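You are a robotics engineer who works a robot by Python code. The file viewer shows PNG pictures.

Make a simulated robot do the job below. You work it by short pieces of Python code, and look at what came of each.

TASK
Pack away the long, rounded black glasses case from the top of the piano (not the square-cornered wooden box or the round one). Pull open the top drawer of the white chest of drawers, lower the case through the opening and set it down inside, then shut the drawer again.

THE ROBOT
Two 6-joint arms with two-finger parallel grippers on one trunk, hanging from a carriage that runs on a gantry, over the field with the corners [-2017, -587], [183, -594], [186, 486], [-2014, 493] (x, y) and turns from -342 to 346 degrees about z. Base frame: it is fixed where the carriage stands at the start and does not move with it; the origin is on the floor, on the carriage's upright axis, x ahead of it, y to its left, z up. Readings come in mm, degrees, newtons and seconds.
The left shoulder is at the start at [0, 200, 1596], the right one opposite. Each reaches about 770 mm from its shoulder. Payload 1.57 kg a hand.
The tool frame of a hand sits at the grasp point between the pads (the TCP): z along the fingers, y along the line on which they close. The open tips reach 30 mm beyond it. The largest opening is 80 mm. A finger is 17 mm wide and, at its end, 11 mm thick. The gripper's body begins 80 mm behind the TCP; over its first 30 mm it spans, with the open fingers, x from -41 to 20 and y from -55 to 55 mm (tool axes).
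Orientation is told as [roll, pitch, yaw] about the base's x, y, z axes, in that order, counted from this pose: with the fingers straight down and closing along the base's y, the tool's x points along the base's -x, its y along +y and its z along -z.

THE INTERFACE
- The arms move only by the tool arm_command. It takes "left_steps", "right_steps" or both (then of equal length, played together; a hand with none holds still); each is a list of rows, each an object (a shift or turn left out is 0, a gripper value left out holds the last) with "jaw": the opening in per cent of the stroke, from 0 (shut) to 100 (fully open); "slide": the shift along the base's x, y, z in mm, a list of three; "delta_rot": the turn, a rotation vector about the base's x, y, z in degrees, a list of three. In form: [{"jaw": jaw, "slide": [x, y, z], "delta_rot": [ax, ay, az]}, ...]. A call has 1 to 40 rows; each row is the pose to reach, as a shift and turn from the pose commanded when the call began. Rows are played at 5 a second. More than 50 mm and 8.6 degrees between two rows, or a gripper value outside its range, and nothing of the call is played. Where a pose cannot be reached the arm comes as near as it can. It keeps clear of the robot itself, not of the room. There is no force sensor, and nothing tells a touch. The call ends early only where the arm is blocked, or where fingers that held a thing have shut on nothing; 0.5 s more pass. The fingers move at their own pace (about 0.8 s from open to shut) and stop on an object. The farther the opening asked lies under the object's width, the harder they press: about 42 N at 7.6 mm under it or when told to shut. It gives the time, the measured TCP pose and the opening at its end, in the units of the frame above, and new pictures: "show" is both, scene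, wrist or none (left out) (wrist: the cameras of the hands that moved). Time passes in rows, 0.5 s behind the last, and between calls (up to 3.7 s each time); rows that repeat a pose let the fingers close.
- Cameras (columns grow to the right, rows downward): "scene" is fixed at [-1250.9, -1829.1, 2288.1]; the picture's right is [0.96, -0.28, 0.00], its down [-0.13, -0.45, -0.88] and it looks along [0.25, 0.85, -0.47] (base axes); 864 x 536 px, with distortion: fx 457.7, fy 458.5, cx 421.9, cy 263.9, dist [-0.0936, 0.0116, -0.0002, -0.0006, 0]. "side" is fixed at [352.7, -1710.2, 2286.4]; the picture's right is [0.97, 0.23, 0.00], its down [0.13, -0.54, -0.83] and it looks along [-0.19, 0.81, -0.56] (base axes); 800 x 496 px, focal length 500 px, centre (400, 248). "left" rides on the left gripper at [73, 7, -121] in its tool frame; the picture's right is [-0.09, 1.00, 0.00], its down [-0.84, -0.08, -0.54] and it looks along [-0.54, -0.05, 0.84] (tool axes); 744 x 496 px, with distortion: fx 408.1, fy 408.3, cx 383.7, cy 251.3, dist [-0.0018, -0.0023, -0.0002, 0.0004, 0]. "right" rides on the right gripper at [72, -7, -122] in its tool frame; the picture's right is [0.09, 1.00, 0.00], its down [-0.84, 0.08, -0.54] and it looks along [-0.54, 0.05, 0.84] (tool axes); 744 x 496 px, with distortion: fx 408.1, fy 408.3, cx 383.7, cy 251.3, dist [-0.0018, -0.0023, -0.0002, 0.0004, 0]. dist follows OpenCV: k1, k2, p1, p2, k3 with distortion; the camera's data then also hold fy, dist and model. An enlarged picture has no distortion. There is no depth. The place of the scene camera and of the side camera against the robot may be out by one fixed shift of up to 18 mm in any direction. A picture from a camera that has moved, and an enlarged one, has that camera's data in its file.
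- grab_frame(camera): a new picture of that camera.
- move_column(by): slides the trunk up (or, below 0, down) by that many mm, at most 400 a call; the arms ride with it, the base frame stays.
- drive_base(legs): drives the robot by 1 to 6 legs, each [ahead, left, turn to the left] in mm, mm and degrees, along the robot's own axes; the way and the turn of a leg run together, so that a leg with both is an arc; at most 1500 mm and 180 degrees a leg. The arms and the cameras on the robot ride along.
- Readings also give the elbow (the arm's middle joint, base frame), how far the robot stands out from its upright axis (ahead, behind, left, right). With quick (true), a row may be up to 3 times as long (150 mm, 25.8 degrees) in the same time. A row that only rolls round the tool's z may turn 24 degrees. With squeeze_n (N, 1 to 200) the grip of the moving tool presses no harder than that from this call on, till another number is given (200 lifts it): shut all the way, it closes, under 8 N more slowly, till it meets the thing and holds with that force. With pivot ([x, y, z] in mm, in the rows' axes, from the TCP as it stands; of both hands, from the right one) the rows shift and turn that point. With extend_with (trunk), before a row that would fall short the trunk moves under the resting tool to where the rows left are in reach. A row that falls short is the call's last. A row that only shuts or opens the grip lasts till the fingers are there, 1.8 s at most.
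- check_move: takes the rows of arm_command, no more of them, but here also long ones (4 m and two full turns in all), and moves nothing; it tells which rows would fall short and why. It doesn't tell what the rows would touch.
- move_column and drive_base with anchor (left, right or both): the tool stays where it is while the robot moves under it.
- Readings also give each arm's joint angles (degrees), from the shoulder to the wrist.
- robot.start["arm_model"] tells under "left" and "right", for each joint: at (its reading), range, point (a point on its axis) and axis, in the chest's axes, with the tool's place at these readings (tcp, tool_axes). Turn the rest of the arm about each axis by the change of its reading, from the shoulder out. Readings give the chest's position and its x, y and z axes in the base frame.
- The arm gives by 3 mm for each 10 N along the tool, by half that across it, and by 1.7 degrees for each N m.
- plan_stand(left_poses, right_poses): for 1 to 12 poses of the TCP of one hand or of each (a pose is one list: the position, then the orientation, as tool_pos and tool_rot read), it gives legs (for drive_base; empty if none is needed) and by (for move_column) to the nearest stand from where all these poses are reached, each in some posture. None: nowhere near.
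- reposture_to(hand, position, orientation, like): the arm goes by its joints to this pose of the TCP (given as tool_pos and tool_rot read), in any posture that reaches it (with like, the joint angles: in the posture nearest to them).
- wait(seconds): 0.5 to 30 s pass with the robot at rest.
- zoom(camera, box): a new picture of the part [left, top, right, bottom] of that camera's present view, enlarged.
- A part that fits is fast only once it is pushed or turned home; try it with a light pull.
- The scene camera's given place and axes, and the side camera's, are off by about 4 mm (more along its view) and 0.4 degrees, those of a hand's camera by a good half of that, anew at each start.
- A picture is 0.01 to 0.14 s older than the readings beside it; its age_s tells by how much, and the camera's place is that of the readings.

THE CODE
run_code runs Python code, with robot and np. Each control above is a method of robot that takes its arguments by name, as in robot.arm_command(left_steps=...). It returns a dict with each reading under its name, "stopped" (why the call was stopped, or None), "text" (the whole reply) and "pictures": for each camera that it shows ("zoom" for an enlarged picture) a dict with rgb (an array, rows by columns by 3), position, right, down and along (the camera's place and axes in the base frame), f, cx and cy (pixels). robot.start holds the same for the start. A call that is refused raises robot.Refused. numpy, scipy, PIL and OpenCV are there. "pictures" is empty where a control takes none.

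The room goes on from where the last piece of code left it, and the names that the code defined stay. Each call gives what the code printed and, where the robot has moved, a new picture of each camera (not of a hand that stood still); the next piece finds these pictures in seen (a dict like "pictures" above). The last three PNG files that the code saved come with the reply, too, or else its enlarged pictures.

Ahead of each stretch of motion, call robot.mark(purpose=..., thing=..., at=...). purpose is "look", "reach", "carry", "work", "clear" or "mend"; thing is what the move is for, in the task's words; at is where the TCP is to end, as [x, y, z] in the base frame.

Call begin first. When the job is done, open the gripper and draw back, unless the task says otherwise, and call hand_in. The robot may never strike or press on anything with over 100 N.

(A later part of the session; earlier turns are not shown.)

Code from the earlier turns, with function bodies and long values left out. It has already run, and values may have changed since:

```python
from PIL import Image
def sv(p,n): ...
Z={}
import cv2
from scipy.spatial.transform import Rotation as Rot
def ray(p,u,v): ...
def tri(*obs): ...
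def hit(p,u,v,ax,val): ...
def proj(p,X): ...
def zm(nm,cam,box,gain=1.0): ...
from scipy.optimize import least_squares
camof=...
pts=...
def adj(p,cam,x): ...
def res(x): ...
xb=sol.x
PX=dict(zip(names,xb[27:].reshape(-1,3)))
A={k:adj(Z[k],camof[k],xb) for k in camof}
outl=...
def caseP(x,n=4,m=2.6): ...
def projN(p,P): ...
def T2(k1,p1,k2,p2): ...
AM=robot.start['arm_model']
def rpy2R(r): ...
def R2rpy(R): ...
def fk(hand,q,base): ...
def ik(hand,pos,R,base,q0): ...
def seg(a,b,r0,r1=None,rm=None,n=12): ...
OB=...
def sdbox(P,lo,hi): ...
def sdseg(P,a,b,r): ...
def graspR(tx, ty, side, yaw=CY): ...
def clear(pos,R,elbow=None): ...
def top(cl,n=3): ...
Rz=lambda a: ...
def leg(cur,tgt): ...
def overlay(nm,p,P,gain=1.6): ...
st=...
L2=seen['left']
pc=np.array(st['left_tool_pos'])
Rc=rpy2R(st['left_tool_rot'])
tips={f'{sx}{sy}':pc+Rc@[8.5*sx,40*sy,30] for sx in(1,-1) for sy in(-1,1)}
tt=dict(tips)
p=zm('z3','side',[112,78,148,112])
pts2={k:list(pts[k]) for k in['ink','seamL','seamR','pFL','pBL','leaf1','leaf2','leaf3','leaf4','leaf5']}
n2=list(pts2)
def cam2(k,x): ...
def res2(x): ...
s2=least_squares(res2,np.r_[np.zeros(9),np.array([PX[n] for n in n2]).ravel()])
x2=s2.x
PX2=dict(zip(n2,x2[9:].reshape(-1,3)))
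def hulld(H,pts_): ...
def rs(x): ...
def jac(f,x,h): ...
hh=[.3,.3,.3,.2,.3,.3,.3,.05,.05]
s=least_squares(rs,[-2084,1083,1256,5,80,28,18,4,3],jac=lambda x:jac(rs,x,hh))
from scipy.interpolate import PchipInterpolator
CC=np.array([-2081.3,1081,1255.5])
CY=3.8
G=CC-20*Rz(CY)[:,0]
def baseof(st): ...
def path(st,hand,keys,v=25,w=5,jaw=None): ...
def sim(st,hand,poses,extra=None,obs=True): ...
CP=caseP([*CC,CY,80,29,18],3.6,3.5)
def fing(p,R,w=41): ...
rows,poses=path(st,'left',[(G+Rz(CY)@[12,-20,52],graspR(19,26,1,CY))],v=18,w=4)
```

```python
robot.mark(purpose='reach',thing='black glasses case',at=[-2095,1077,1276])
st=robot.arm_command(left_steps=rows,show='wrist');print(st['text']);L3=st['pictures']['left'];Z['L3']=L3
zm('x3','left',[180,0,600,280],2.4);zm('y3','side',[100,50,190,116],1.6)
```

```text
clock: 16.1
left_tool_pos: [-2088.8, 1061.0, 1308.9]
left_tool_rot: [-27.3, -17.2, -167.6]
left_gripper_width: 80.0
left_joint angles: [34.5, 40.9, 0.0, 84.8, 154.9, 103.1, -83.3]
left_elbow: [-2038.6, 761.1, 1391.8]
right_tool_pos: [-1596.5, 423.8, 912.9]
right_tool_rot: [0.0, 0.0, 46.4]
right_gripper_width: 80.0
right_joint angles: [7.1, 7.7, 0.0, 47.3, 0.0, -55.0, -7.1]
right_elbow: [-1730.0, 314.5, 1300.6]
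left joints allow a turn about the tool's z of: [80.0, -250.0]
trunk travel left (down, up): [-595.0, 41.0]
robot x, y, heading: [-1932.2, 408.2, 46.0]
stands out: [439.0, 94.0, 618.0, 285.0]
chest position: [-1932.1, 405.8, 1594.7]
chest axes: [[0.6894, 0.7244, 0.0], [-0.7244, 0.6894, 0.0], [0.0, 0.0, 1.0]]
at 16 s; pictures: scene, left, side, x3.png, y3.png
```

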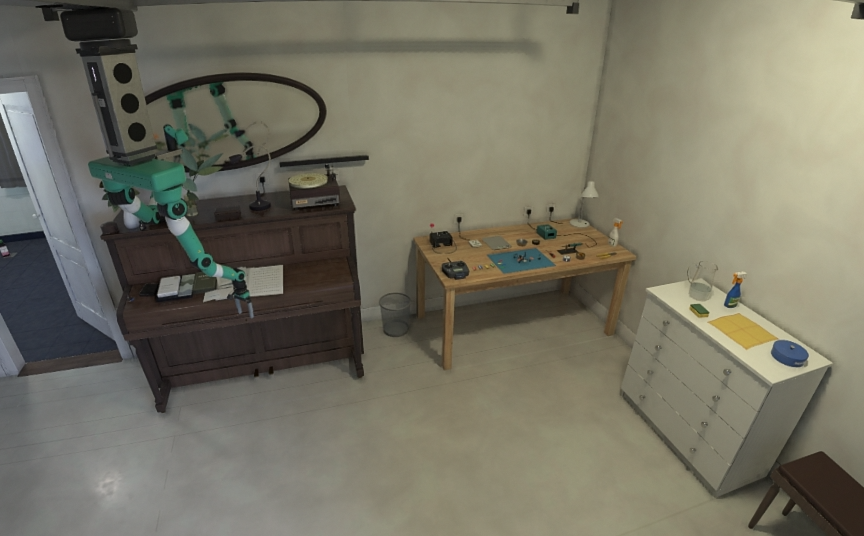

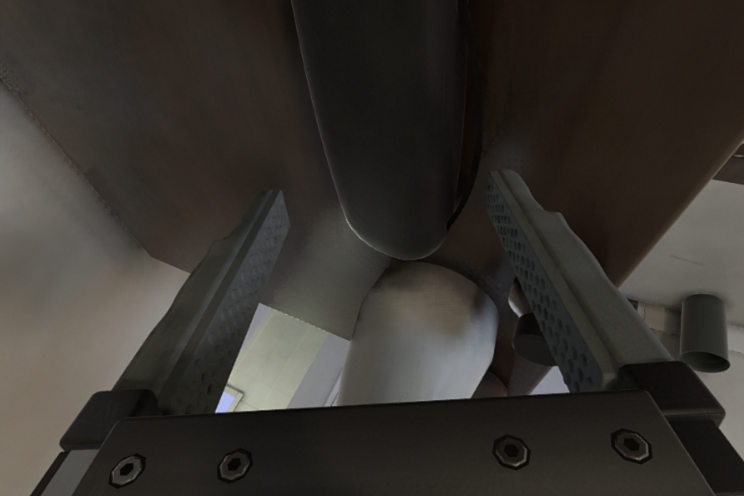

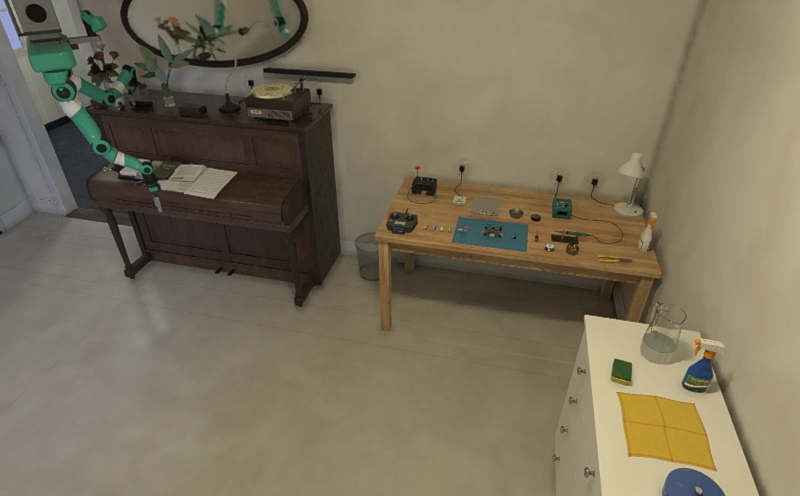

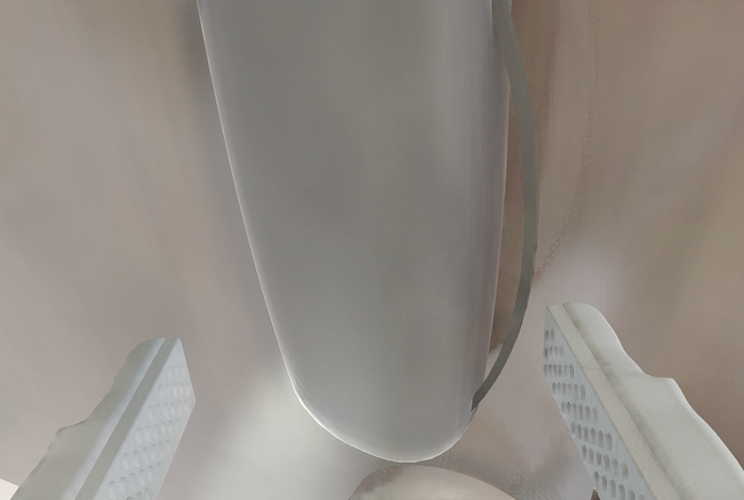

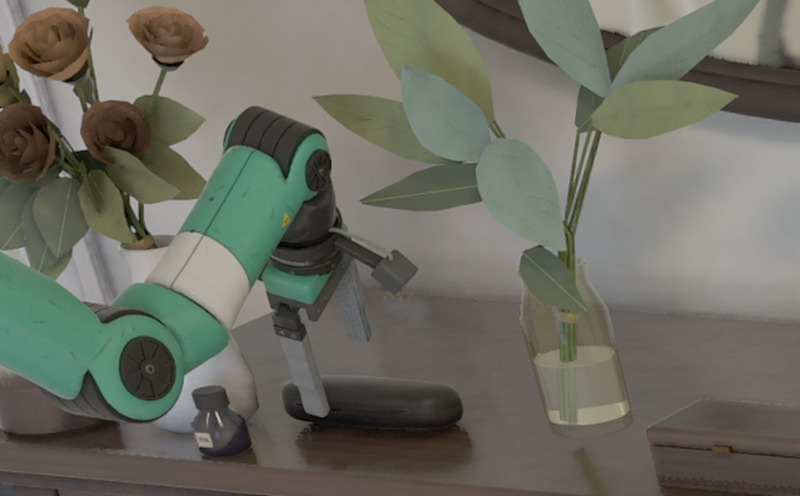

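```python
outl['x3']=[(197,0),(210,70),(230,170),(255,265),(278,345),(297,397),(325,430),(360,451),(400,462),(435,455),(462,437),(488,362),(498,270),(507,160),(510,100)]
outl['x']=outl['x'][:14]
s=least_squares(rs,[-2084,1083,1256,5,80,28,18,4,3],jac=lambda x:jac(rs,x,hh));print(s.x.round(1),np.abs(s.fun).max())
print('seam end',tri((Z['x'],463,322),(Z['x3'],473,408)))
print('lip',[hit(Z['x3'],u,v,2,1260) for u,v in[(512,0),(531,90),(540,180),(533,280),(512,350)]])
print('lip',[hit(Z['x'],u,v,2,1260) for u,v in[(510,0),(508,130),(492,240)]])
print('pBL',tri((L2,192,147),(L3,148,254),(cam2('a',x2),169,263)))
# top's left and back edges
for z in(1230,1235,1240):
    print(z,'left edge',hit(L2,250,191,2,z),hit(L2,455,342,2,z),hit(L3,259,303,2,z),hit(L3,350,340,2,z),hit(cam2('u',x2),90,70,2,z),hit(cam2('a',x2),122,320,2,z))
im=(255*(np.asarray(Z['x3']['rgb'])/255.)**(1/2.4)).astype('uint8').copy()
H=cv2.convexHull(projN(Z['x3'],caseP(s.x[:7],*s.x[7:])).astype('int32'));cv2.polylines(im,[H],True,(255,0,0));Image.fromarray(im).save('fit.png')
```

```text
[-2081.4  1080.7  1255.5     3.4    79.5    28.1    16.5     3.4     5.5] 3.3273194631521474
seam end (array([-2130. ,  1049.1,  1260.9]), [0.2, 0.2])
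lip [array([-2029.2,  1053.3,  1260. ]), array([-2042.9,  1047.9,  1260. ]), array([-2059.5,  1043.3,  1260. ]), array([-2083.3,  1040.6,  1260. ]), array([-2105.7,  1042. ,  1260. ])]
lip [array([-2069.8,  1041.5,  1260. ]), array([-2089. ,  1040.8,  1260. ]), array([-2109.9,  1043.3,  1260. ])]
pBL (array([-2409.6,  1449.5,  1228.7]), [1.2, 1.1, 1.0])
1230 left edge [-2409.5  1315.1  1230. ] [-2406.    978.9  1230. ] [-2411.6  1271.3  1230. ] [-2408.2  1146.2  1230. ] [-2414.5  1308.3  1230. ] [-2405.9  1216.   1230. ]
1235 left edge [-2397.   1303.8  1235. ] [-2393.5   977.7  1235. ] [-2397.7  1263.3  1235. ] [-2394.4  1142.2  1235. ] [-2401.6  1294.2  1235. ] [-2400.4  1201.8  1235. ]
1240 left edge [-2384.4  1292.6  1240. ] [-2381.1   976.4  1240. ] [-2383.8  1255.3  1240. ] [-2380.6  1138.3  1240. ] [-2388.6  1280.1  1240. ] [-2395.   1187.5  1240. ]
at 16 s; pictures: fit.png
```

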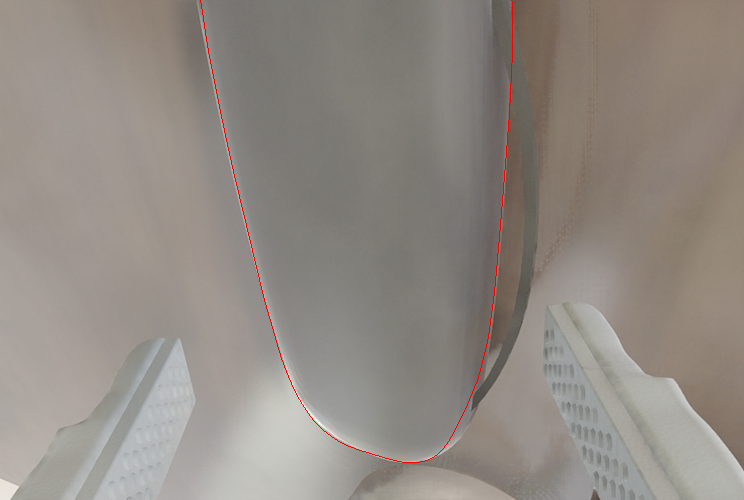

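```python
def caseP(x,n=4,m=2.6):
    cx,cy,cz,yaw,a_,b_,c_=x[:7]
    th,ph=np.meshgrid(np.linspace(0,2*np.pi,65),np.linspace(-np.pi/2,np.pi/2,161))
    sp=lambda v,e:np.sign(v)*np.abs(v)**(2/e)
    xx=np.sin(ph);rr=(1-np.abs(xx)**n).clip(0)**(1/n)
    P=np.stack([a_*xx,b_*rr*sp(np.cos(th),m),c_*rr*sp(np.sin(th),m)],-1).reshape(-1,3)
    return Rot.from_euler('z',yaw,degrees=True).apply(P)+[cx,cy,cz]
s=least_squares(rs,[-2084,1083,1256,5,80,28,18,4,3],jac=lambda x:jac(rs,x,hh));print(s.x.round(1),np.abs(s.fun).max())
CC=s.x[:3].copy();CY=float(s.x[3]);CS=s.x.copy()
lip=np.array([[-2029.2,1053.3,1260],[-2042.9,1047.9,1260],[-2059.5,1043.3,1260],[-2083.3,1040.6,1260],[-2105.7,1042,1260],[-2130,1049,1260]])
lip=np.concatenate([np.linspace(lip[i],lip[i+1],8) for i in range(5)])
CP=np.r_[caseP(s.x[:7],*s.x[7:]),lip];G=CC-16*Rz(CY)[:,0]
keys=[(G+Rz(CY)@[9,-13,35],graspR(18,15,1,CY)),(G+Rz(CY)@[6,-7.5,20.5],graspR(16.5,6,1,CY))]
rows,poses=path(st,'left',keys,v=8,w=4)
sim(st,'left',poses,fing);print(robot.check_move(left_steps=rows)['text'])
```

```text
[-2082.   1081.9  1255.1     3.1    78.8    31.     20.5     4.1     2.1] 2.8741451839324834
[-2089.  1062.  1306.] [ 35.  42.   0.  82. 156. 104. -84.] 0.0 [('leaf2', 37), ('ink', 45)] ('near/far', array([ 3.6, 25.4]), 'low', np.float64(1256.0))
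[-2088.  1064.  1301.] [ 35.  44.   0.  78. 157. 104. -84.] 0.0 [('leaf2', 32), ('ink', 44)] ('near/far', array([ 4.4, 19.6]), 'low', np.float64(1252.9))
[-2088.  1067.  1295.] [ 36.  47.   0.  72. 158. 104. -84.] 0.0 [('leaf2', 26), ('leaf4', 41)] ('near/far', array([ 5.6, 13.3]), 'low', np.float64(1249.3))
[-2088.  1069.  1289.] [ 36.  50.   0.  65. 159. 104. -85.] 0.0 [('leaf2', 22), ('leaf4', 34)] ('near/far', array([6.3, 8. ]), 'low', np.float64(1245.8))
[-2089.  1071.  1283.] [ 37.  54.   0.  57. 161. 103. -84.] 0.0 [('leaf2', 20), ('leaf4', 29)] ('near/far', array([6.5, 5.3]), 'low', np.float64(1242.8))
[-2091.  1073.  1278.] [ 38.  57.   0.  50. 162. 101. -84.] 0.0 [('leaf2', 21), ('leaf1', 26)] ('near/far', array([6.3, 4.8]), 'low', np.float64(1240.5))
[-2092.  1074.  1276.] [ 38.  59.   0.  44. 163.  99. -84.] 0.0 [('leaf2', 19), ('leaf1', 19)] ('near/far', array([6. , 4.7]), 'low', np.float64(1239.2))
every row is in reach
at 16 s; pictures: scene, side
```

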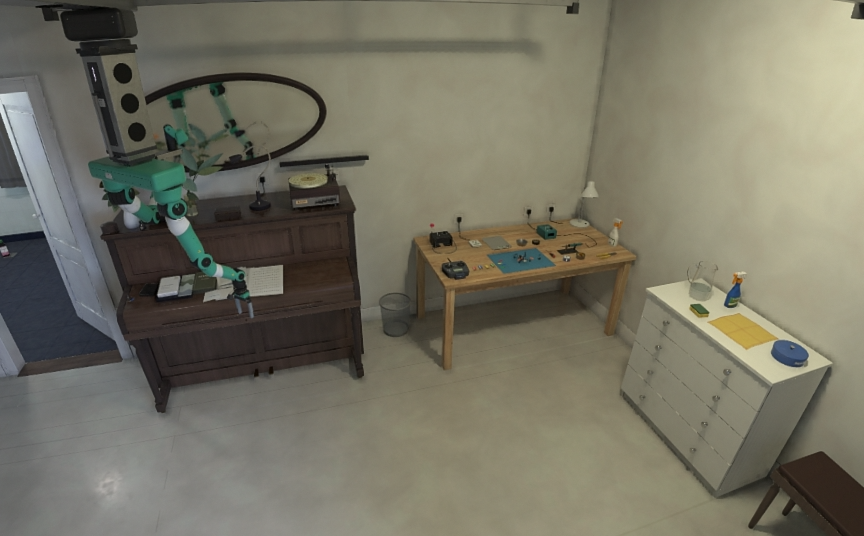

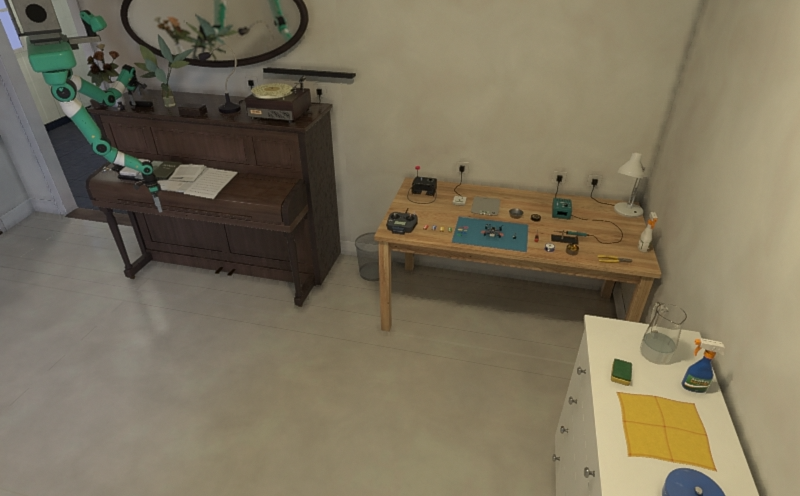

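```python
keys=[(G+Rz(CY)@[9,-13,35],graspR(18,15,1,CY)),(G+Rz(CY)@[6,-7,18.5],graspR(17,6,1,CY))]
rows,poses=path(st,'left',keys,v=8,w=4)
robot.mark(purpose='reach',thing='black glasses case',at=keys[-1][0].round().tolist())
st=robot.arm_command(left_steps=rows,show='wrist');print(st['text']);L4=st['pictures']['left']
zm('x4','left',[180,0,600,330],2.4);zm('y4','side',[100,50,190,116],1.6)
```

```text
clock: 18.1
left_tool_pos: [-2092.2, 1073.7, 1272.7]
left_tool_rot: [-6.5, -16.8, -174.8]
left_gripper_width: 80.0
left_joint angles: [37.9, 58.8, 0.0, 43.9, 162.1, 98.8, -83.4]
left_elbow: [-2048.4, 819.7, 1466.9]
right_tool_pos: [-1596.5, 423.8, 912.9]
right_tool_rot: [0.0, 0.0, 46.4]
right_gripper_width: 80.0
right_joint angles: [7.1, 7.7, 0.0, 47.3, 0.0, -55.0, -7.1]
right_elbow: [-1730.0, 314.5, 1300.6]
left joints allow a turn about the tool's z of: [80.0, -250.0]
trunk travel left (down, up): [-595.0, 41.0]
robot x, y, heading: [-1932.2, 408.2, 46.0]
stands out: [464.0, 94.0, 627.0, 285.0]
chest position: [-1932.1, 405.8, 1594.7]
chest axes: [[0.6894, 0.7244, 0.0], [-0.7244, 0.6894, 0.0], [0.0, 0.0, 1.0]]
at 18 s; pictures: scene, left, side, x4.png, y4.png
```

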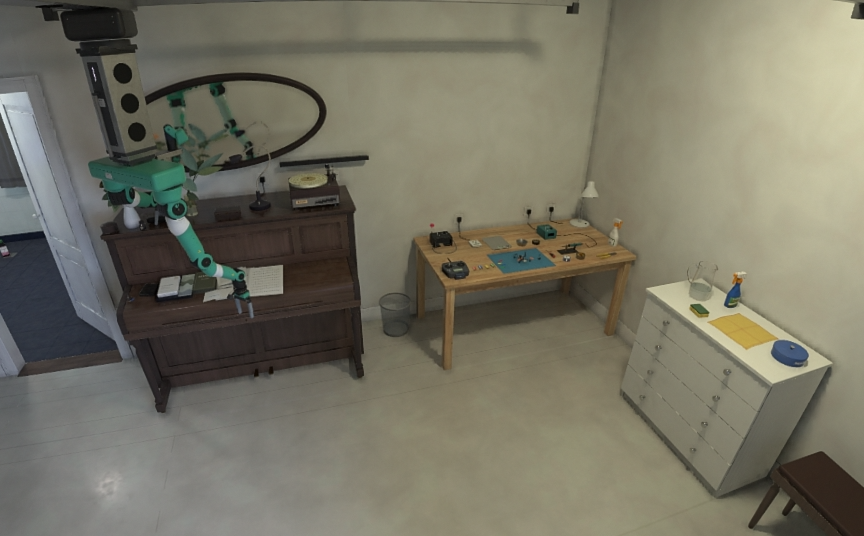

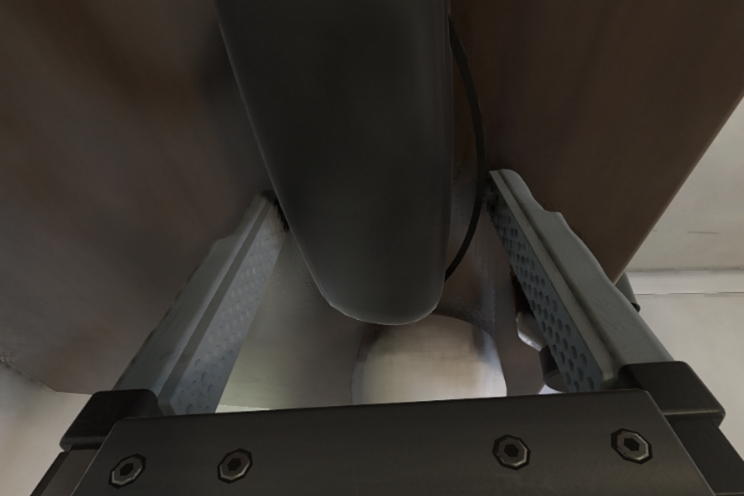

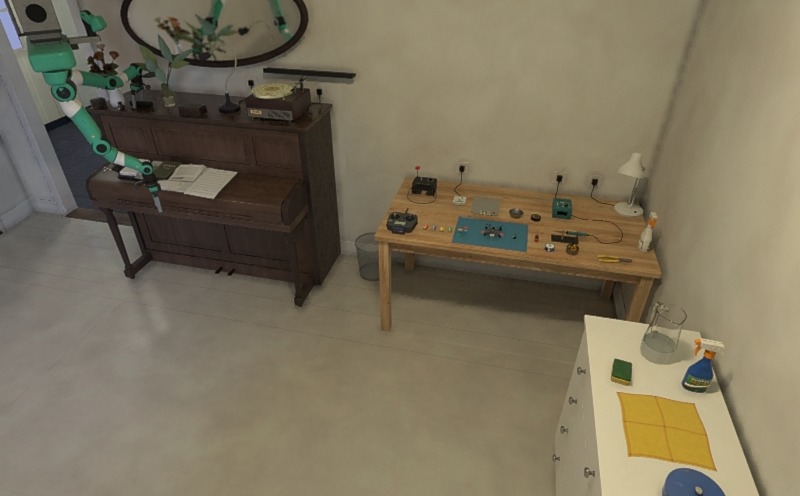

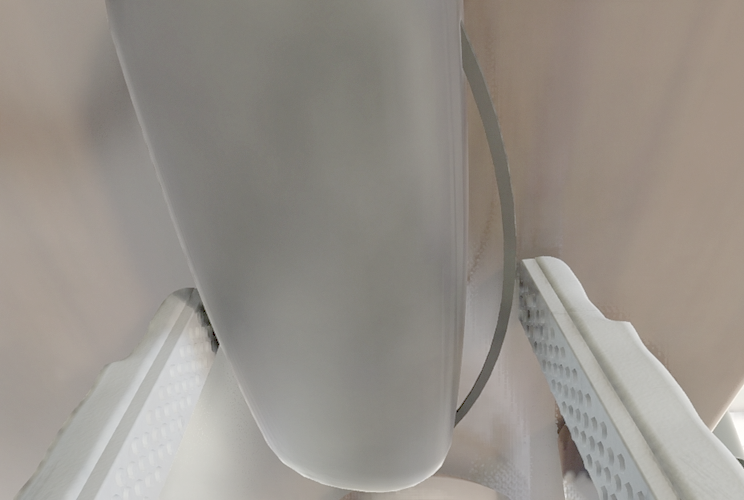

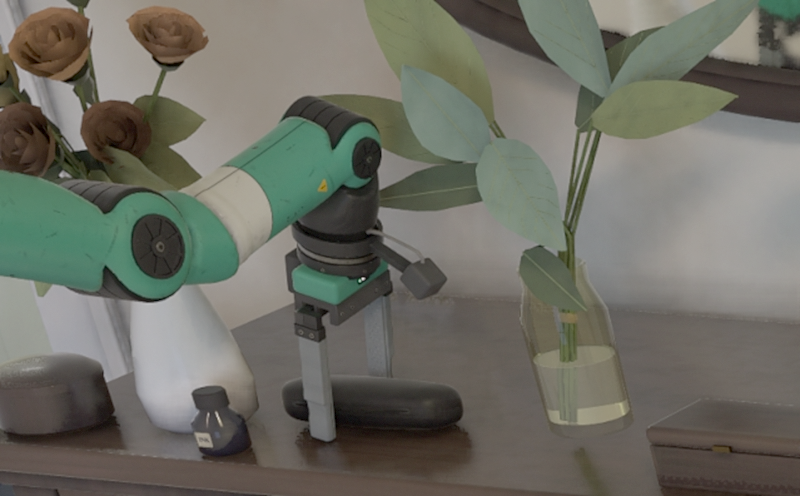

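```python
st=robot.arm_command(left_steps=[{'jaw':0}],squeeze_n=35,show='wrist');print(st['text']);L5=st['pictures']['left'];stG=st
zm('x5','left',[180,0,600,330],2.4);zm('y5','side',[115,80,170,116],1.6)
```

```text
clock: 19.4
left_tool_pos: [-2092.1, 1073.7, 1272.7]
left_tool_rot: [-6.4, -16.8, -174.8]
left_gripper_width: 60.4
left_joint angles: [37.9, 58.9, 0.0, 43.8, 162.1, 98.8, -83.4]
left_elbow: [-2047.0, 819.4, 1466.2]
right_tool_pos: [-1596.5, 423.9, 912.9]
right_tool_rot: [0.0, 0.0, 46.4]
right_gripper_width: 80.0
right_joint angles: [7.1, 7.7, 0.0, 47.3, 0.0, -55.0, -7.1]
right_elbow: [-1730.0, 314.5, 1300.6]
left joints allow a turn about the tool's z of: [80.0, -250.0]
trunk travel left (down, up): [-595.0, 41.0]
robot x, y, heading: [-1932.2, 408.2, 46.0]
stands out: [464.0, 94.0, 620.0, 285.0]
chest position: [-1932.1, 405.8, 1594.7]
chest axes: [[0.6894, 0.7244, 0.0], [-0.7244, 0.6894, 0.0], [0.0, 0.0, 1.0]]
at 19 s; pictures: scene, left, side, x5.png, y5.png
```

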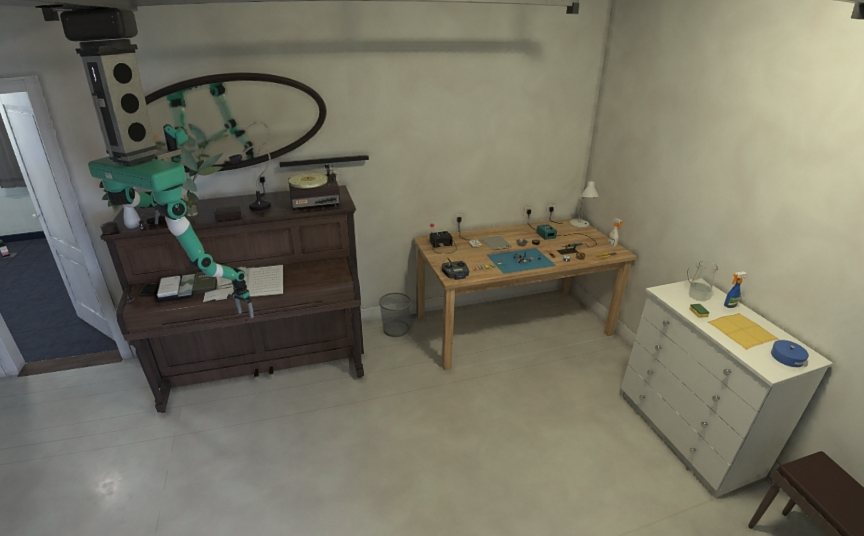

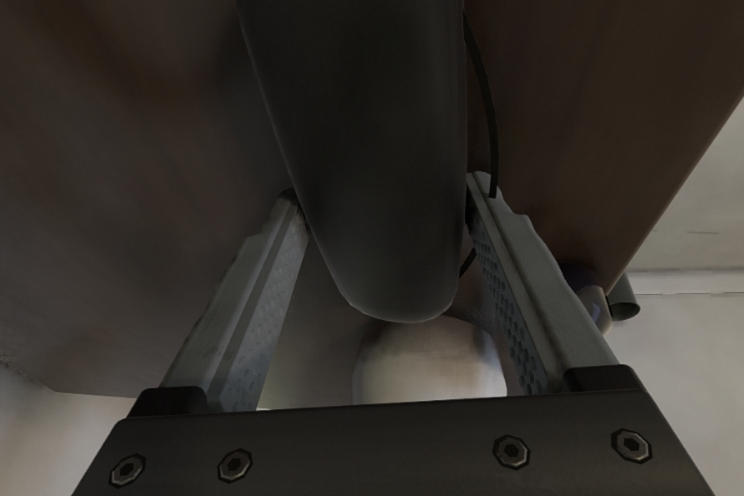

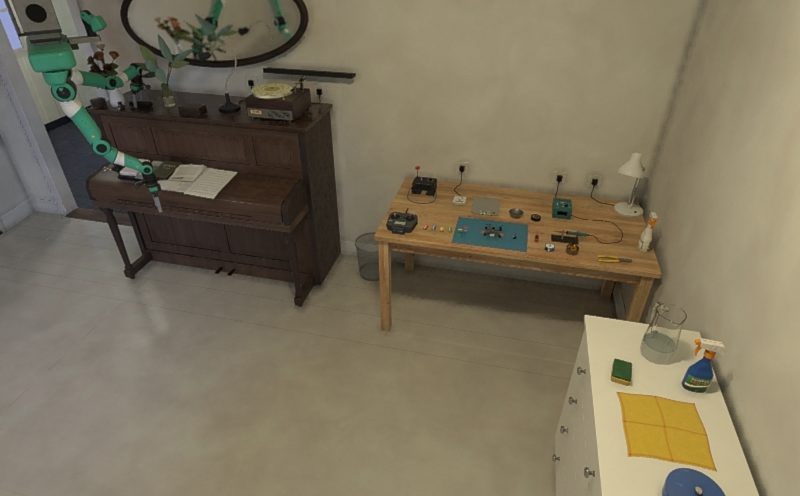

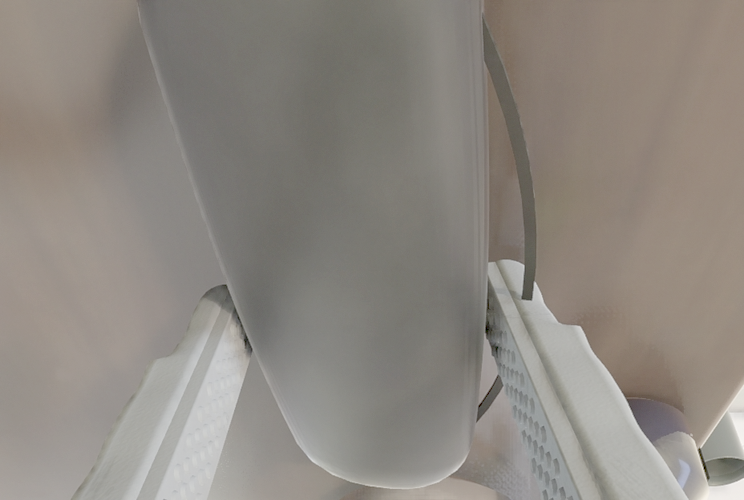

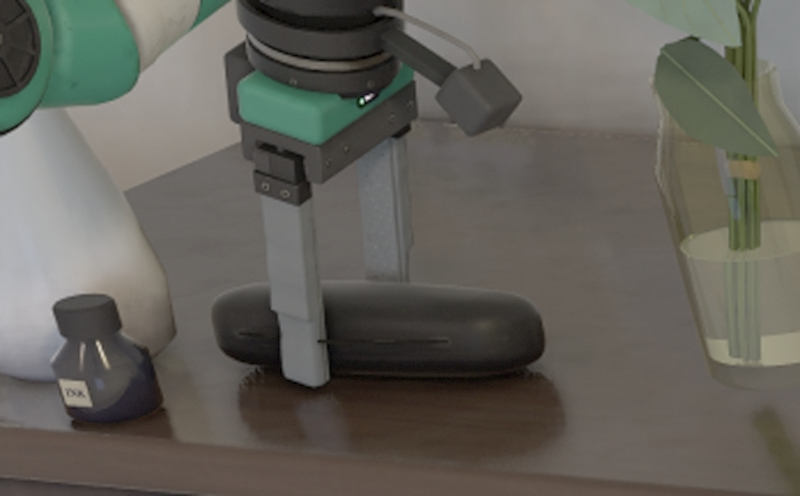

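```python
pG=np.array(stG['left_tool_pos']);RG=rpy2R(stG['left_tool_rot'])
HC=(caseP(CS[:7],*CS[7:])+[0.3,-6.5,0]-pG)@RG; HC=HC[::7]
print('case centre in tool',(CC+[.3,-6.5,0]-pG)@RG)
def held(p,R):
    W=HC@R.T+p
    return {n:round(min(np.linalg.norm(W-o[:3],axis=1).min()-o[3] for o in OB[n])) for n in('ink','wv','gv')},round(W[:,2].min())
keys=[(pG+[4,-7,15],graspR(18,13,1,CY)),(pG+[20,-32,42],graspR(19,25,1,CY)),(pG+[42,-68,60],graspR(19,36,1,CY))]
rows,poses=path(st,'left',keys,v=16,w=4)
sim(st,'left',poses,held);ck=robot.check_move(left_steps=rows)['text'];print(ck)
ok=min(min(clear(p,R).values()) for p,R in poses)>=15 and min(min(held(p,R)[0].values()) for p,R in poses)>15
if ok and ck.startswith('every'):
    robot.mark(purpose='carry',thing='black glasses case',at=keys[-1][0].round().tolist())
    st=robot.arm_command(left_steps=rows,show='wrist');print(st['text']);zm('y6','side',[90,50,190,116],1.6)
```

```text
case centre in tool [15.14698407  0.82786182 13.79676559]
[-2091.  1072.  1276.] [ 38.  57.   0.  49. 161. 101. -84.] 0.0 [('leaf2', 23), ('leaf1', 26)] ({'ink': 35, 'wv': 21, 'gv': 74}, 1238)
[-2090.  1070.  1282.] [ 37.  53.   0.  57. 160. 103. -84.] 0.0 [('leaf2', 22), ('leaf4', 29)] ({'ink': 34, 'wv': 22, 'gv': 74}, 1244)
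[-2088.  1066.  1289.] [ 36.  50.   0.  66. 159. 105. -85.] 0.0 [('leaf2', 23), ('leaf4', 33)] ({'ink': 34, 'wv': 24, 'gv': 72}, 1250)
[-2084.  1059.  1298.] [ 35.  46.   0.  74. 158. 106. -85.] 0.0 [('leaf2', 30), ('leaf4', 41)] ({'ink': 34, 'wv': 27, 'gv': 70}, 1259)
[-2078.  1051.  1307.] [ 34.  43.   0.  83. 156. 108. -85.] 0.0 [('leaf2', 42), ('ink', 50)] ({'ink': 33, 'wv': 33, 'gv': 68}, 1267)
[-2072.  1041.  1315.] [ 32.  39.   0.  91. 154. 108. -84.] 0.0 [('leaf2', 52), ('ink', 55)] ({'ink': 33, 'wv': 40, 'gv': 66}, 1275)
[-2066.  1031.  1322.] [ 31.  36.   0.  97. 152. 109. -84.] 0.0 [('ink', 62), ('rA', 63)] ({'ink': 34, 'wv': 48, 'gv': 66}, 1282)
[-2059.  1021.  1327.] [ 29.  34.   0. 103. 151. 109. -83.] 0.0 [('rA', 66), ('ink', 68)] ({'ink': 36, 'wv': 57, 'gv': 66}, 1287)
[-2054.  1012.  1330.] [ 27.  31.   0. 107. 149. 109. -83.] 0.0 [('rA', 70), ('ink', 74)] ({'ink': 39, 'wv': 65, 'gv': 68}, 1291)
[-2050.  1006.  1333.] [ 26.  30.   0. 110. 148. 108. -82.] 0.0 [('rA', 73), ('ink', 79)] ({'ink': 42, 'wv': 70, 'gv': 69}, 1293)
every row is in reach
clock: 22.1
left_tool_pos: [-2050.0, 1005.2, 1332.5]
left_tool_rot: [-37.4, -15.1, -165.8]
left_gripper_width: 60.3
left_joint angles: [26.3, 29.3, 0.0, 110.1, 148.7, 108.3, -82.1]
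left_elbow: [-2021.4, 714.3, 1345.6]
right_tool_pos: [-1596.4, 423.8, 912.9]
right_tool_rot: [0.0, 0.0, 46.4]
right_gripper_width: 80.0
right_joint angles: [7.1, 7.7, 0.0, 47.3, 0.0, -55.0, -7.1]
right_elbow: [-1730.0, 314.5, 1300.6]
left joints allow a turn about the tool's z of: [90.0, -250.0]
trunk travel left (down, up): [-595.0, 41.0]
robot x, y, heading: [-1932.2, 408.2, 46.0]
stands out: [413.0, 94.0, 545.0, 285.0]
chest position: [-1932.1, 405.8, 1594.7]
chest axes: [[0.6894, 0.7244, 0.0], [-0.7244, 0.6894, -0.0001], [0.0, 0.0001, 1.0]]
at 22 s; pictures: scene, left, side, y6.png
```

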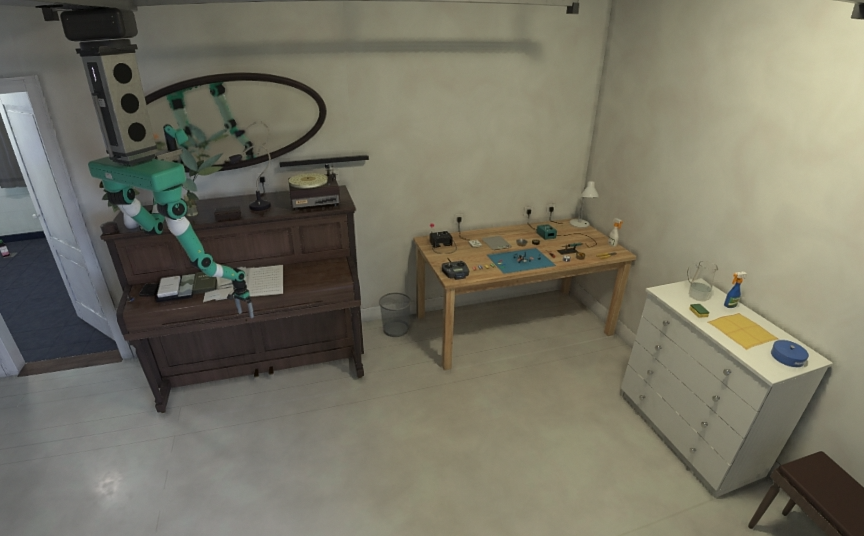

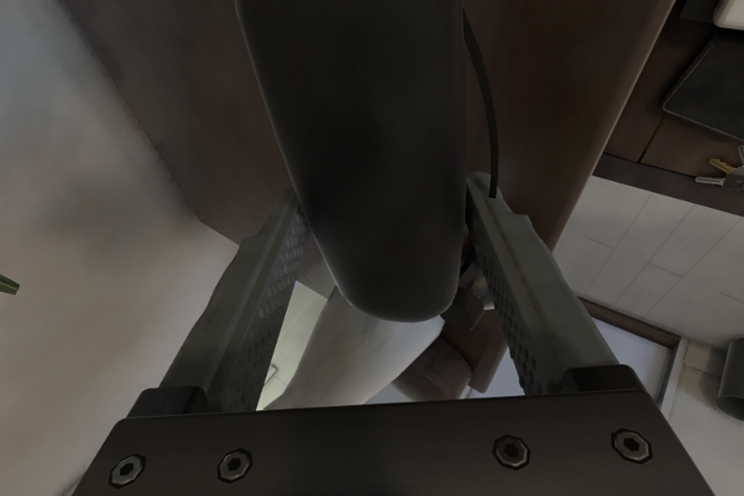

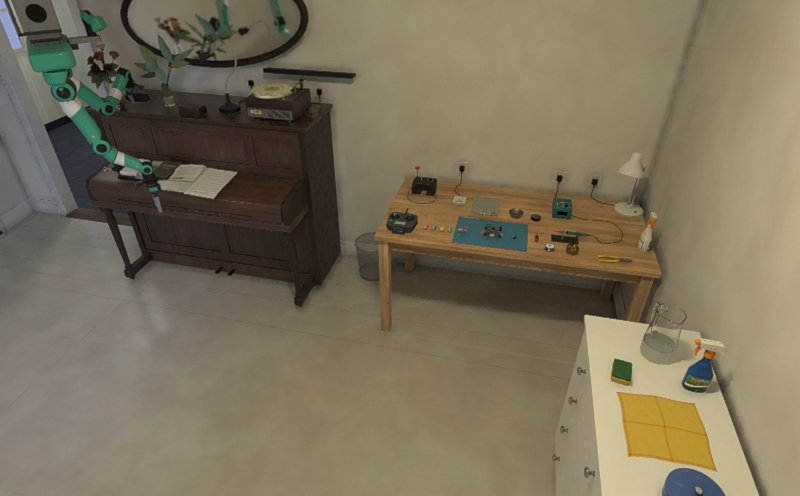

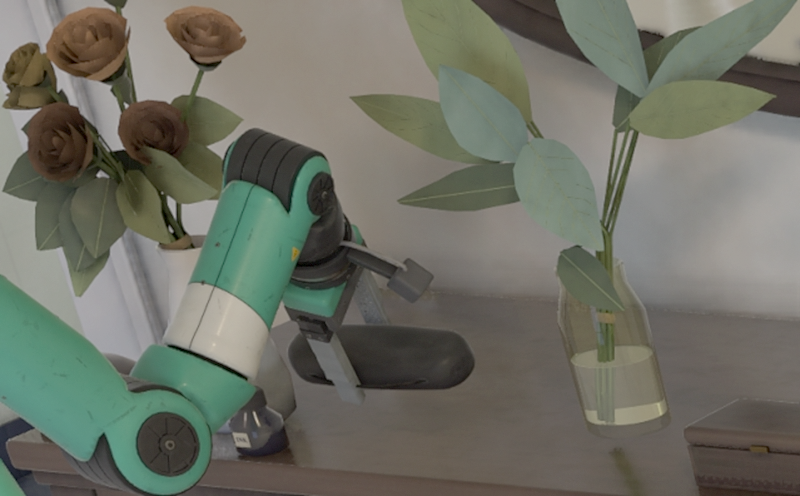

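```python
print('box',T2('a',(609,293),'b',(524,291)),T2('a',(731,281),'b',(636,298)))
for bz in(1200,1240):
  baseC=[160,-431,bz,0]
  for pit in(55,65):
    q=AM['right']['at']
    for x in(716,600,470):
        q,e=ik('right',np.array([x,-631,774]),rpy2R([0,-pit,0]),baseC,q);print(bz,pit,x,q.round(),round(e,1),fk('right',q,baseC)[2][3].round())
  for z,ty in((720,6),(820,12),(930,30)):
    R=graspR(17,ty,1,-95);q,e=ik('left',np.array([620,-250,z]),R,baseC,[0,40,0,70,160,100,-85]);print('L',z,q.round(),round(e,1),fk('left',q,baseC)[2][3:6].round().tolist())
print('front corners',hit(A['l'],552,470,0,750),hit(A['l'],632,308,0,750),hit(A['l'],652,294,2,879),hit(A['c'],752,236,2,879))
```

```text
box (array([-1747.6,   993.4,  1281.3]), [1.3, 1.3]) (array([-1587.7,   978.7,  1288.5]), [0.1, 0.1])
1200 55 716 [  0.  20.   0.  72.   0. -37.  -0.] 0.0 [ 295. -631.  927.]
1200 55 600 [  0.  -3.   0. 103.   0. -45.  -0.] 0.0 [ 178. -631.  896.]
1200 55 470 [  0. -28.   0. 123.   0. -40.  -0.] 0.0 [  49. -630.  916.]
1200 65 716 [  0.  17.   0.  69.   0. -21.  -0.] 0.0 [ 280. -631.  920.]
1200 65 600 [  0.  -6.   0.  98.   0. -27.  -0.] 0.0 [ 160. -631.  895.]
1200 65 470 [  0. -31.   0. 116.   1. -20.  -1.] 0.0 [  35. -630.  922.]
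L 720 [-11.  36.   0.  52. 162.  84. -82.] 0.0 [[362.0, -270.0, 975.0], [435.0, -284.0, 939.0], [592.0, -314.0, 934.0]]
L 820 [-11.  32.   0.  83. 161. 104. -88.] 0.0 [[347.0, -268.0, 962.0], [428.0, -284.0, 963.0], [570.0, -312.0, 1030.0]]
L 930 [-12.  30.   0. 111. 158. 112. -92.] 0.0 [[337.0, -270.0, 955.0], [409.0, -285.0, 992.0], [507.0, -306.0, 1116.0]]
1240 55 716 [  0.  22.   0.  59.   0. -26.  -0.] 0.0 [ 304. -631.  972.]
1240 55 600 [  0.  -2.   0.  93.   0. -35.  -0.] 0.0 [ 181. -631.  936.]
1240 55 470 [  0. -27.   0. 112.   0. -31.  -0.] 0.0 [  54. -630.  954.]
1240 65 716 [ 0. 20.  0. 53.  0. -9. -0.] 0.0 [ 296. -631.  967.]
1240 65 600 [  0.  -5.   0.  87.   0. -17.  -0.] 0.0 [ 168. -631.  935.]
1240 65 470 [  0. -28.   0. 105.   1. -11.  -1.] 0.0 [  46. -630.  958.]
L 720 [-11.  41.   0.  32. 161.  70. -77.] 0.0 [[380.0, -273.0, 1034.0], [442.0, -285.0, 980.0], [592.0, -314.0, 934.0]]
L 820 [-11.  31.   0.  76. 162.  96. -86.] 0.0 [[339.0, -267.0, 996.0], [419.0, -282.0, 985.0], [570.0, -312.0, 1030.0]]
L 930 [-12.  25.   0. 107. 159. 104. -89.] 0.0 [[317.0, -265.0, 981.0], [393.0, -282.0, 1008.0], [507.0, -306.0, 1116.0]]
front corners [ 750.  -841.5  683.9] [ 750.  -840.   847.6] [ 734.4 -854.7  879. ] [1183.3 -853.8  879. ]
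at 22 s; pictures: none, as the robot has not moved
```

```python
cur=st['robot x, y, heading'];mid=[-1205,-70,cur[2]]
legs=[leg(cur,mid),leg(mid,[160,-431,0])];print(legs)
robot.mark(purpose='carry',thing='black glasses case',at=[510,70,1332])
st=robot.drive_base(legs=legs);print(st['text'])
```

```text
[[161.2, -855.3, 0.0], [1146.0, -889.3, -46.0]]
clock: 33.5
left_tool_pos: [516.4, 38.7, 1331.7]
left_tool_rot: [-37.4, -15.1, 146.4]
left_gripper_width: 60.3
left_joint angles: [26.3, 29.3, 0.0, 110.1, 148.7, 108.2, -82.1]
left_elbow: [318.5, -178.8, 1349.0]
right_tool_pos: [394.0, -687.7, 912.4]
right_tool_rot: [0.1, 0.0, -1.1]
right_gripper_width: 80.0
right_joint angles: [7.1, 7.7, 0.0, 47.3, 0.0, -55.0, -7.1]
right_elbow: [221.4, -664.2, 1302.0]
trunk travel left (down, up): [-595.0, 41.0]
robot x, y, heading: [151.3, -452.2, -1.2]
stands out: [413.0, 94.0, 545.0, 285.0]
chest position: [153.6, -453.2, 1596.1]
chest axes: [[0.9998, -0.0212, -0.0002], [0.0212, 0.9998, -0.0001], [0.0002, 0.0001, 1.0]]
cut short: leg 2
at 34 s; pictures: scene, right, left, side
```

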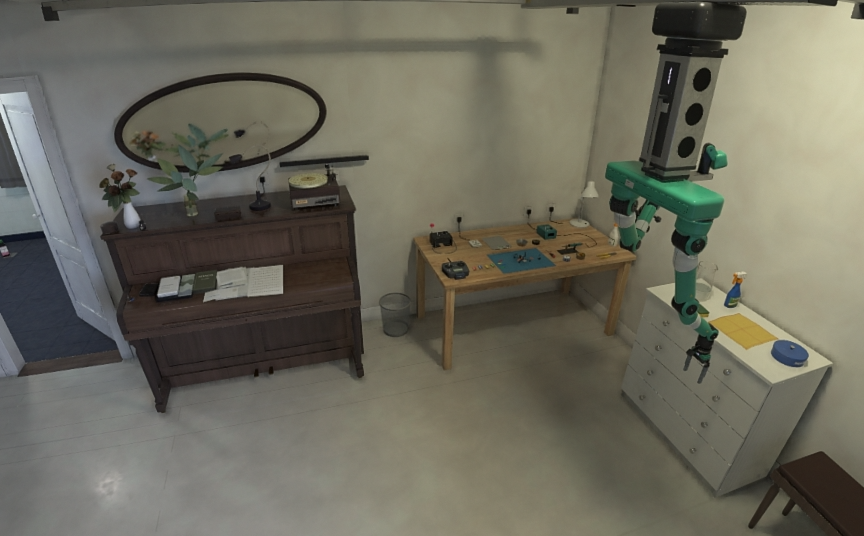

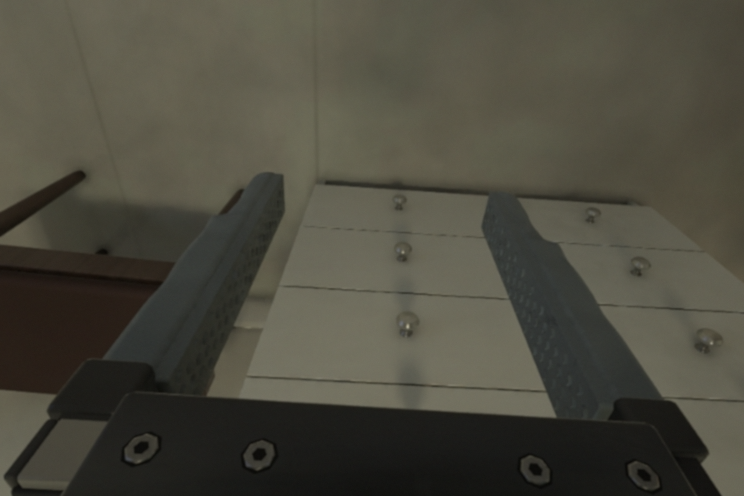

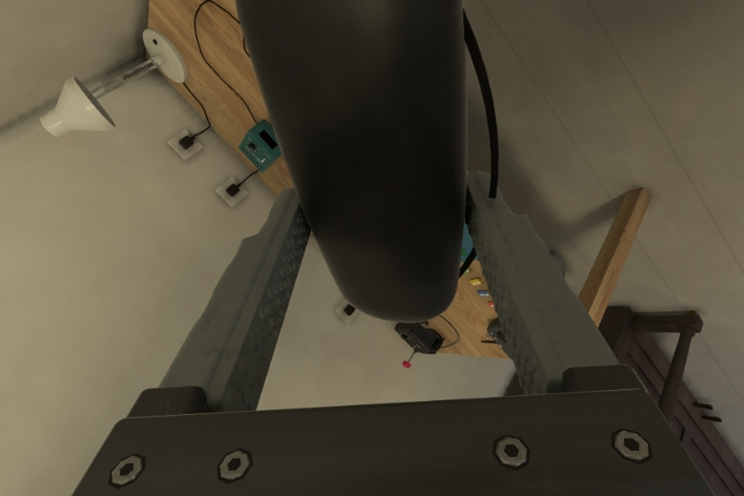

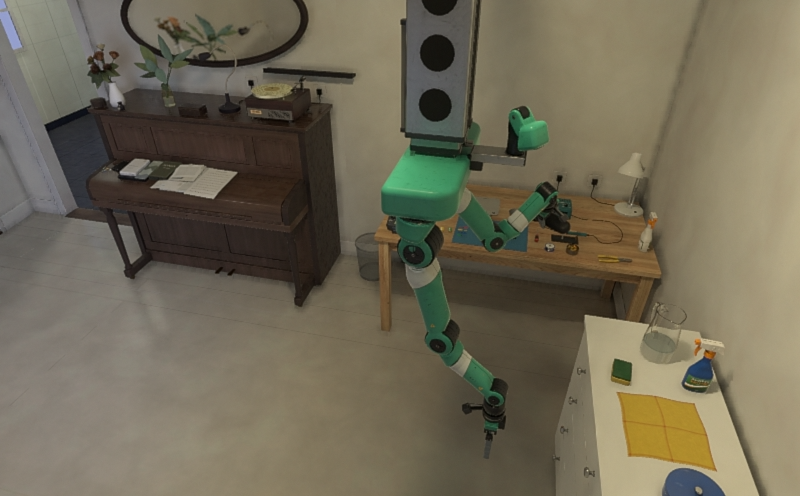

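```python
R1=seen['right'];print('row2 knobs',hit(R1,408,320,0,726),hit(R1,709,338,0,726))
K2=np.array([726,-631.3,768.])
robot.mark(purpose='reach',thing='top drawer knob',at=[716,-631,775])
st=robot.move_column(by=-395);print(st['text'])
RK=rpy2R([0,-55,0])
rows,poses=path(st,'right',[(np.array([660,-631,780.]),RK)],v=44,w=7,jaw=80)
sim(st,'right',poses,obs=False);ck=robot.check_move(right_steps=rows)['text'];print(ck)
if ck.startswith('every') and st['stopped'] is None:
    st=robot.arm_command(right_steps=rows,show='wrist');print(st['text']);R2=st['pictures']['right']
```

```text
row2 knobs [ 726.  -628.2  587.1] [ 726.  -173.6  591.4]
clock: 39.0
left_tool_pos: [516.6, 38.4, 937.5]
left_tool_rot: [-37.4, -15.1, 146.4]
left_gripper_width: 60.3
left_joint angles: [26.4, 29.2, 0.0, 110.2, 148.7, 108.3, -82.2]
left_elbow: [318.6, -177.5, 952.6]
right_tool_pos: [392.6, -687.0, 518.1]
right_tool_rot: [0.1, 0.0, -1.1]
right_gripper_width: 80.0
right_joint angles: [7.1, 7.6, 0.0, 47.4, 0.0, -55.0, -7.1]
right_elbow: [220.5, -664.4, 908.1]
trunk travel left (down, up): [-200.0, 436.0]
robot x, y, heading: [151.4, -452.3, -1.2]
stands out: [412.0, 94.0, 545.0, 285.0]
chest position: [153.1, -452.3, 1201.4]
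chest axes: [[0.9998, -0.0212, -0.0001], [0.0212, 0.9998, 0.0], [0.0001, 0.0, 1.0]]
[ 405. -684.  530.] [  6.   6.   0.  51.   0. -55.  -7.] 4.6 [ 215. -661.  904.] 
[ 422. -681.  547.] [  5.   5.   0.  57.   1. -55.  -6.] 9.7 [ 207. -659.  902.] 
[ 444. -676.  569.] [  4.   3.   0.  64.   1. -55.  -5.] 13.3 [ 197. -656.  901.] 
[ 470. -671.  594.] [  3.   1.   0.  71.   1. -55.  -4.] 14.4 [ 190. -655.  899.] 
[ 498. -665.  621.] [  2.   1.   0.  77.   1. -55.  -2.] 12.7 [ 187. -654.  899.] 
[ 526. -659.  649.] [  0.   1.   0.  82.   1. -55.  -1.] 8.8 [ 189. -653.  899.] 
[ 555. -653.  677.] [ -1.   3.   0.  86.  -0. -55.   0.] 3.0 [ 196. -652.  900.] 
[ 583. -647.  704.] [ -2.   4.   0.  88.  -1. -53.   2.] 0.0 [ 204. -651.  902.] 
[ 608. -642.  729.] [ -3.   6.   0.  89.  -2. -50.   3.] 0.0 [ 214. -650.  904.] 
[ 630. -637.  751.] [ -4.   8.   0.  88.  -3. -48.   4.] 0.0 [ 224. -648.  906.] 
[ 648. -634.  768.] [ -4.  10.   0.  88.  -4. -45.   5.] 0.0 [ 232. -647.  908.] 
[ 660. -631.  780.] [ -5.  11.   0.  87.  -4. -43.   5.] 0.0 [ 239. -646.  910.] 
right hand would fall short: row 1, 2, 3, 4, 5, 6, 7, 8, 9, 10 (row 1: joint 5 at its end (1 is at the shoulder); short by 14.0 mm and 2.0 degrees; another posture of the arm reaches the last pose; with extend_with the robot looks for a place from which the rows are in reach)
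at 39 s; pictures: scene, right, left, side
```

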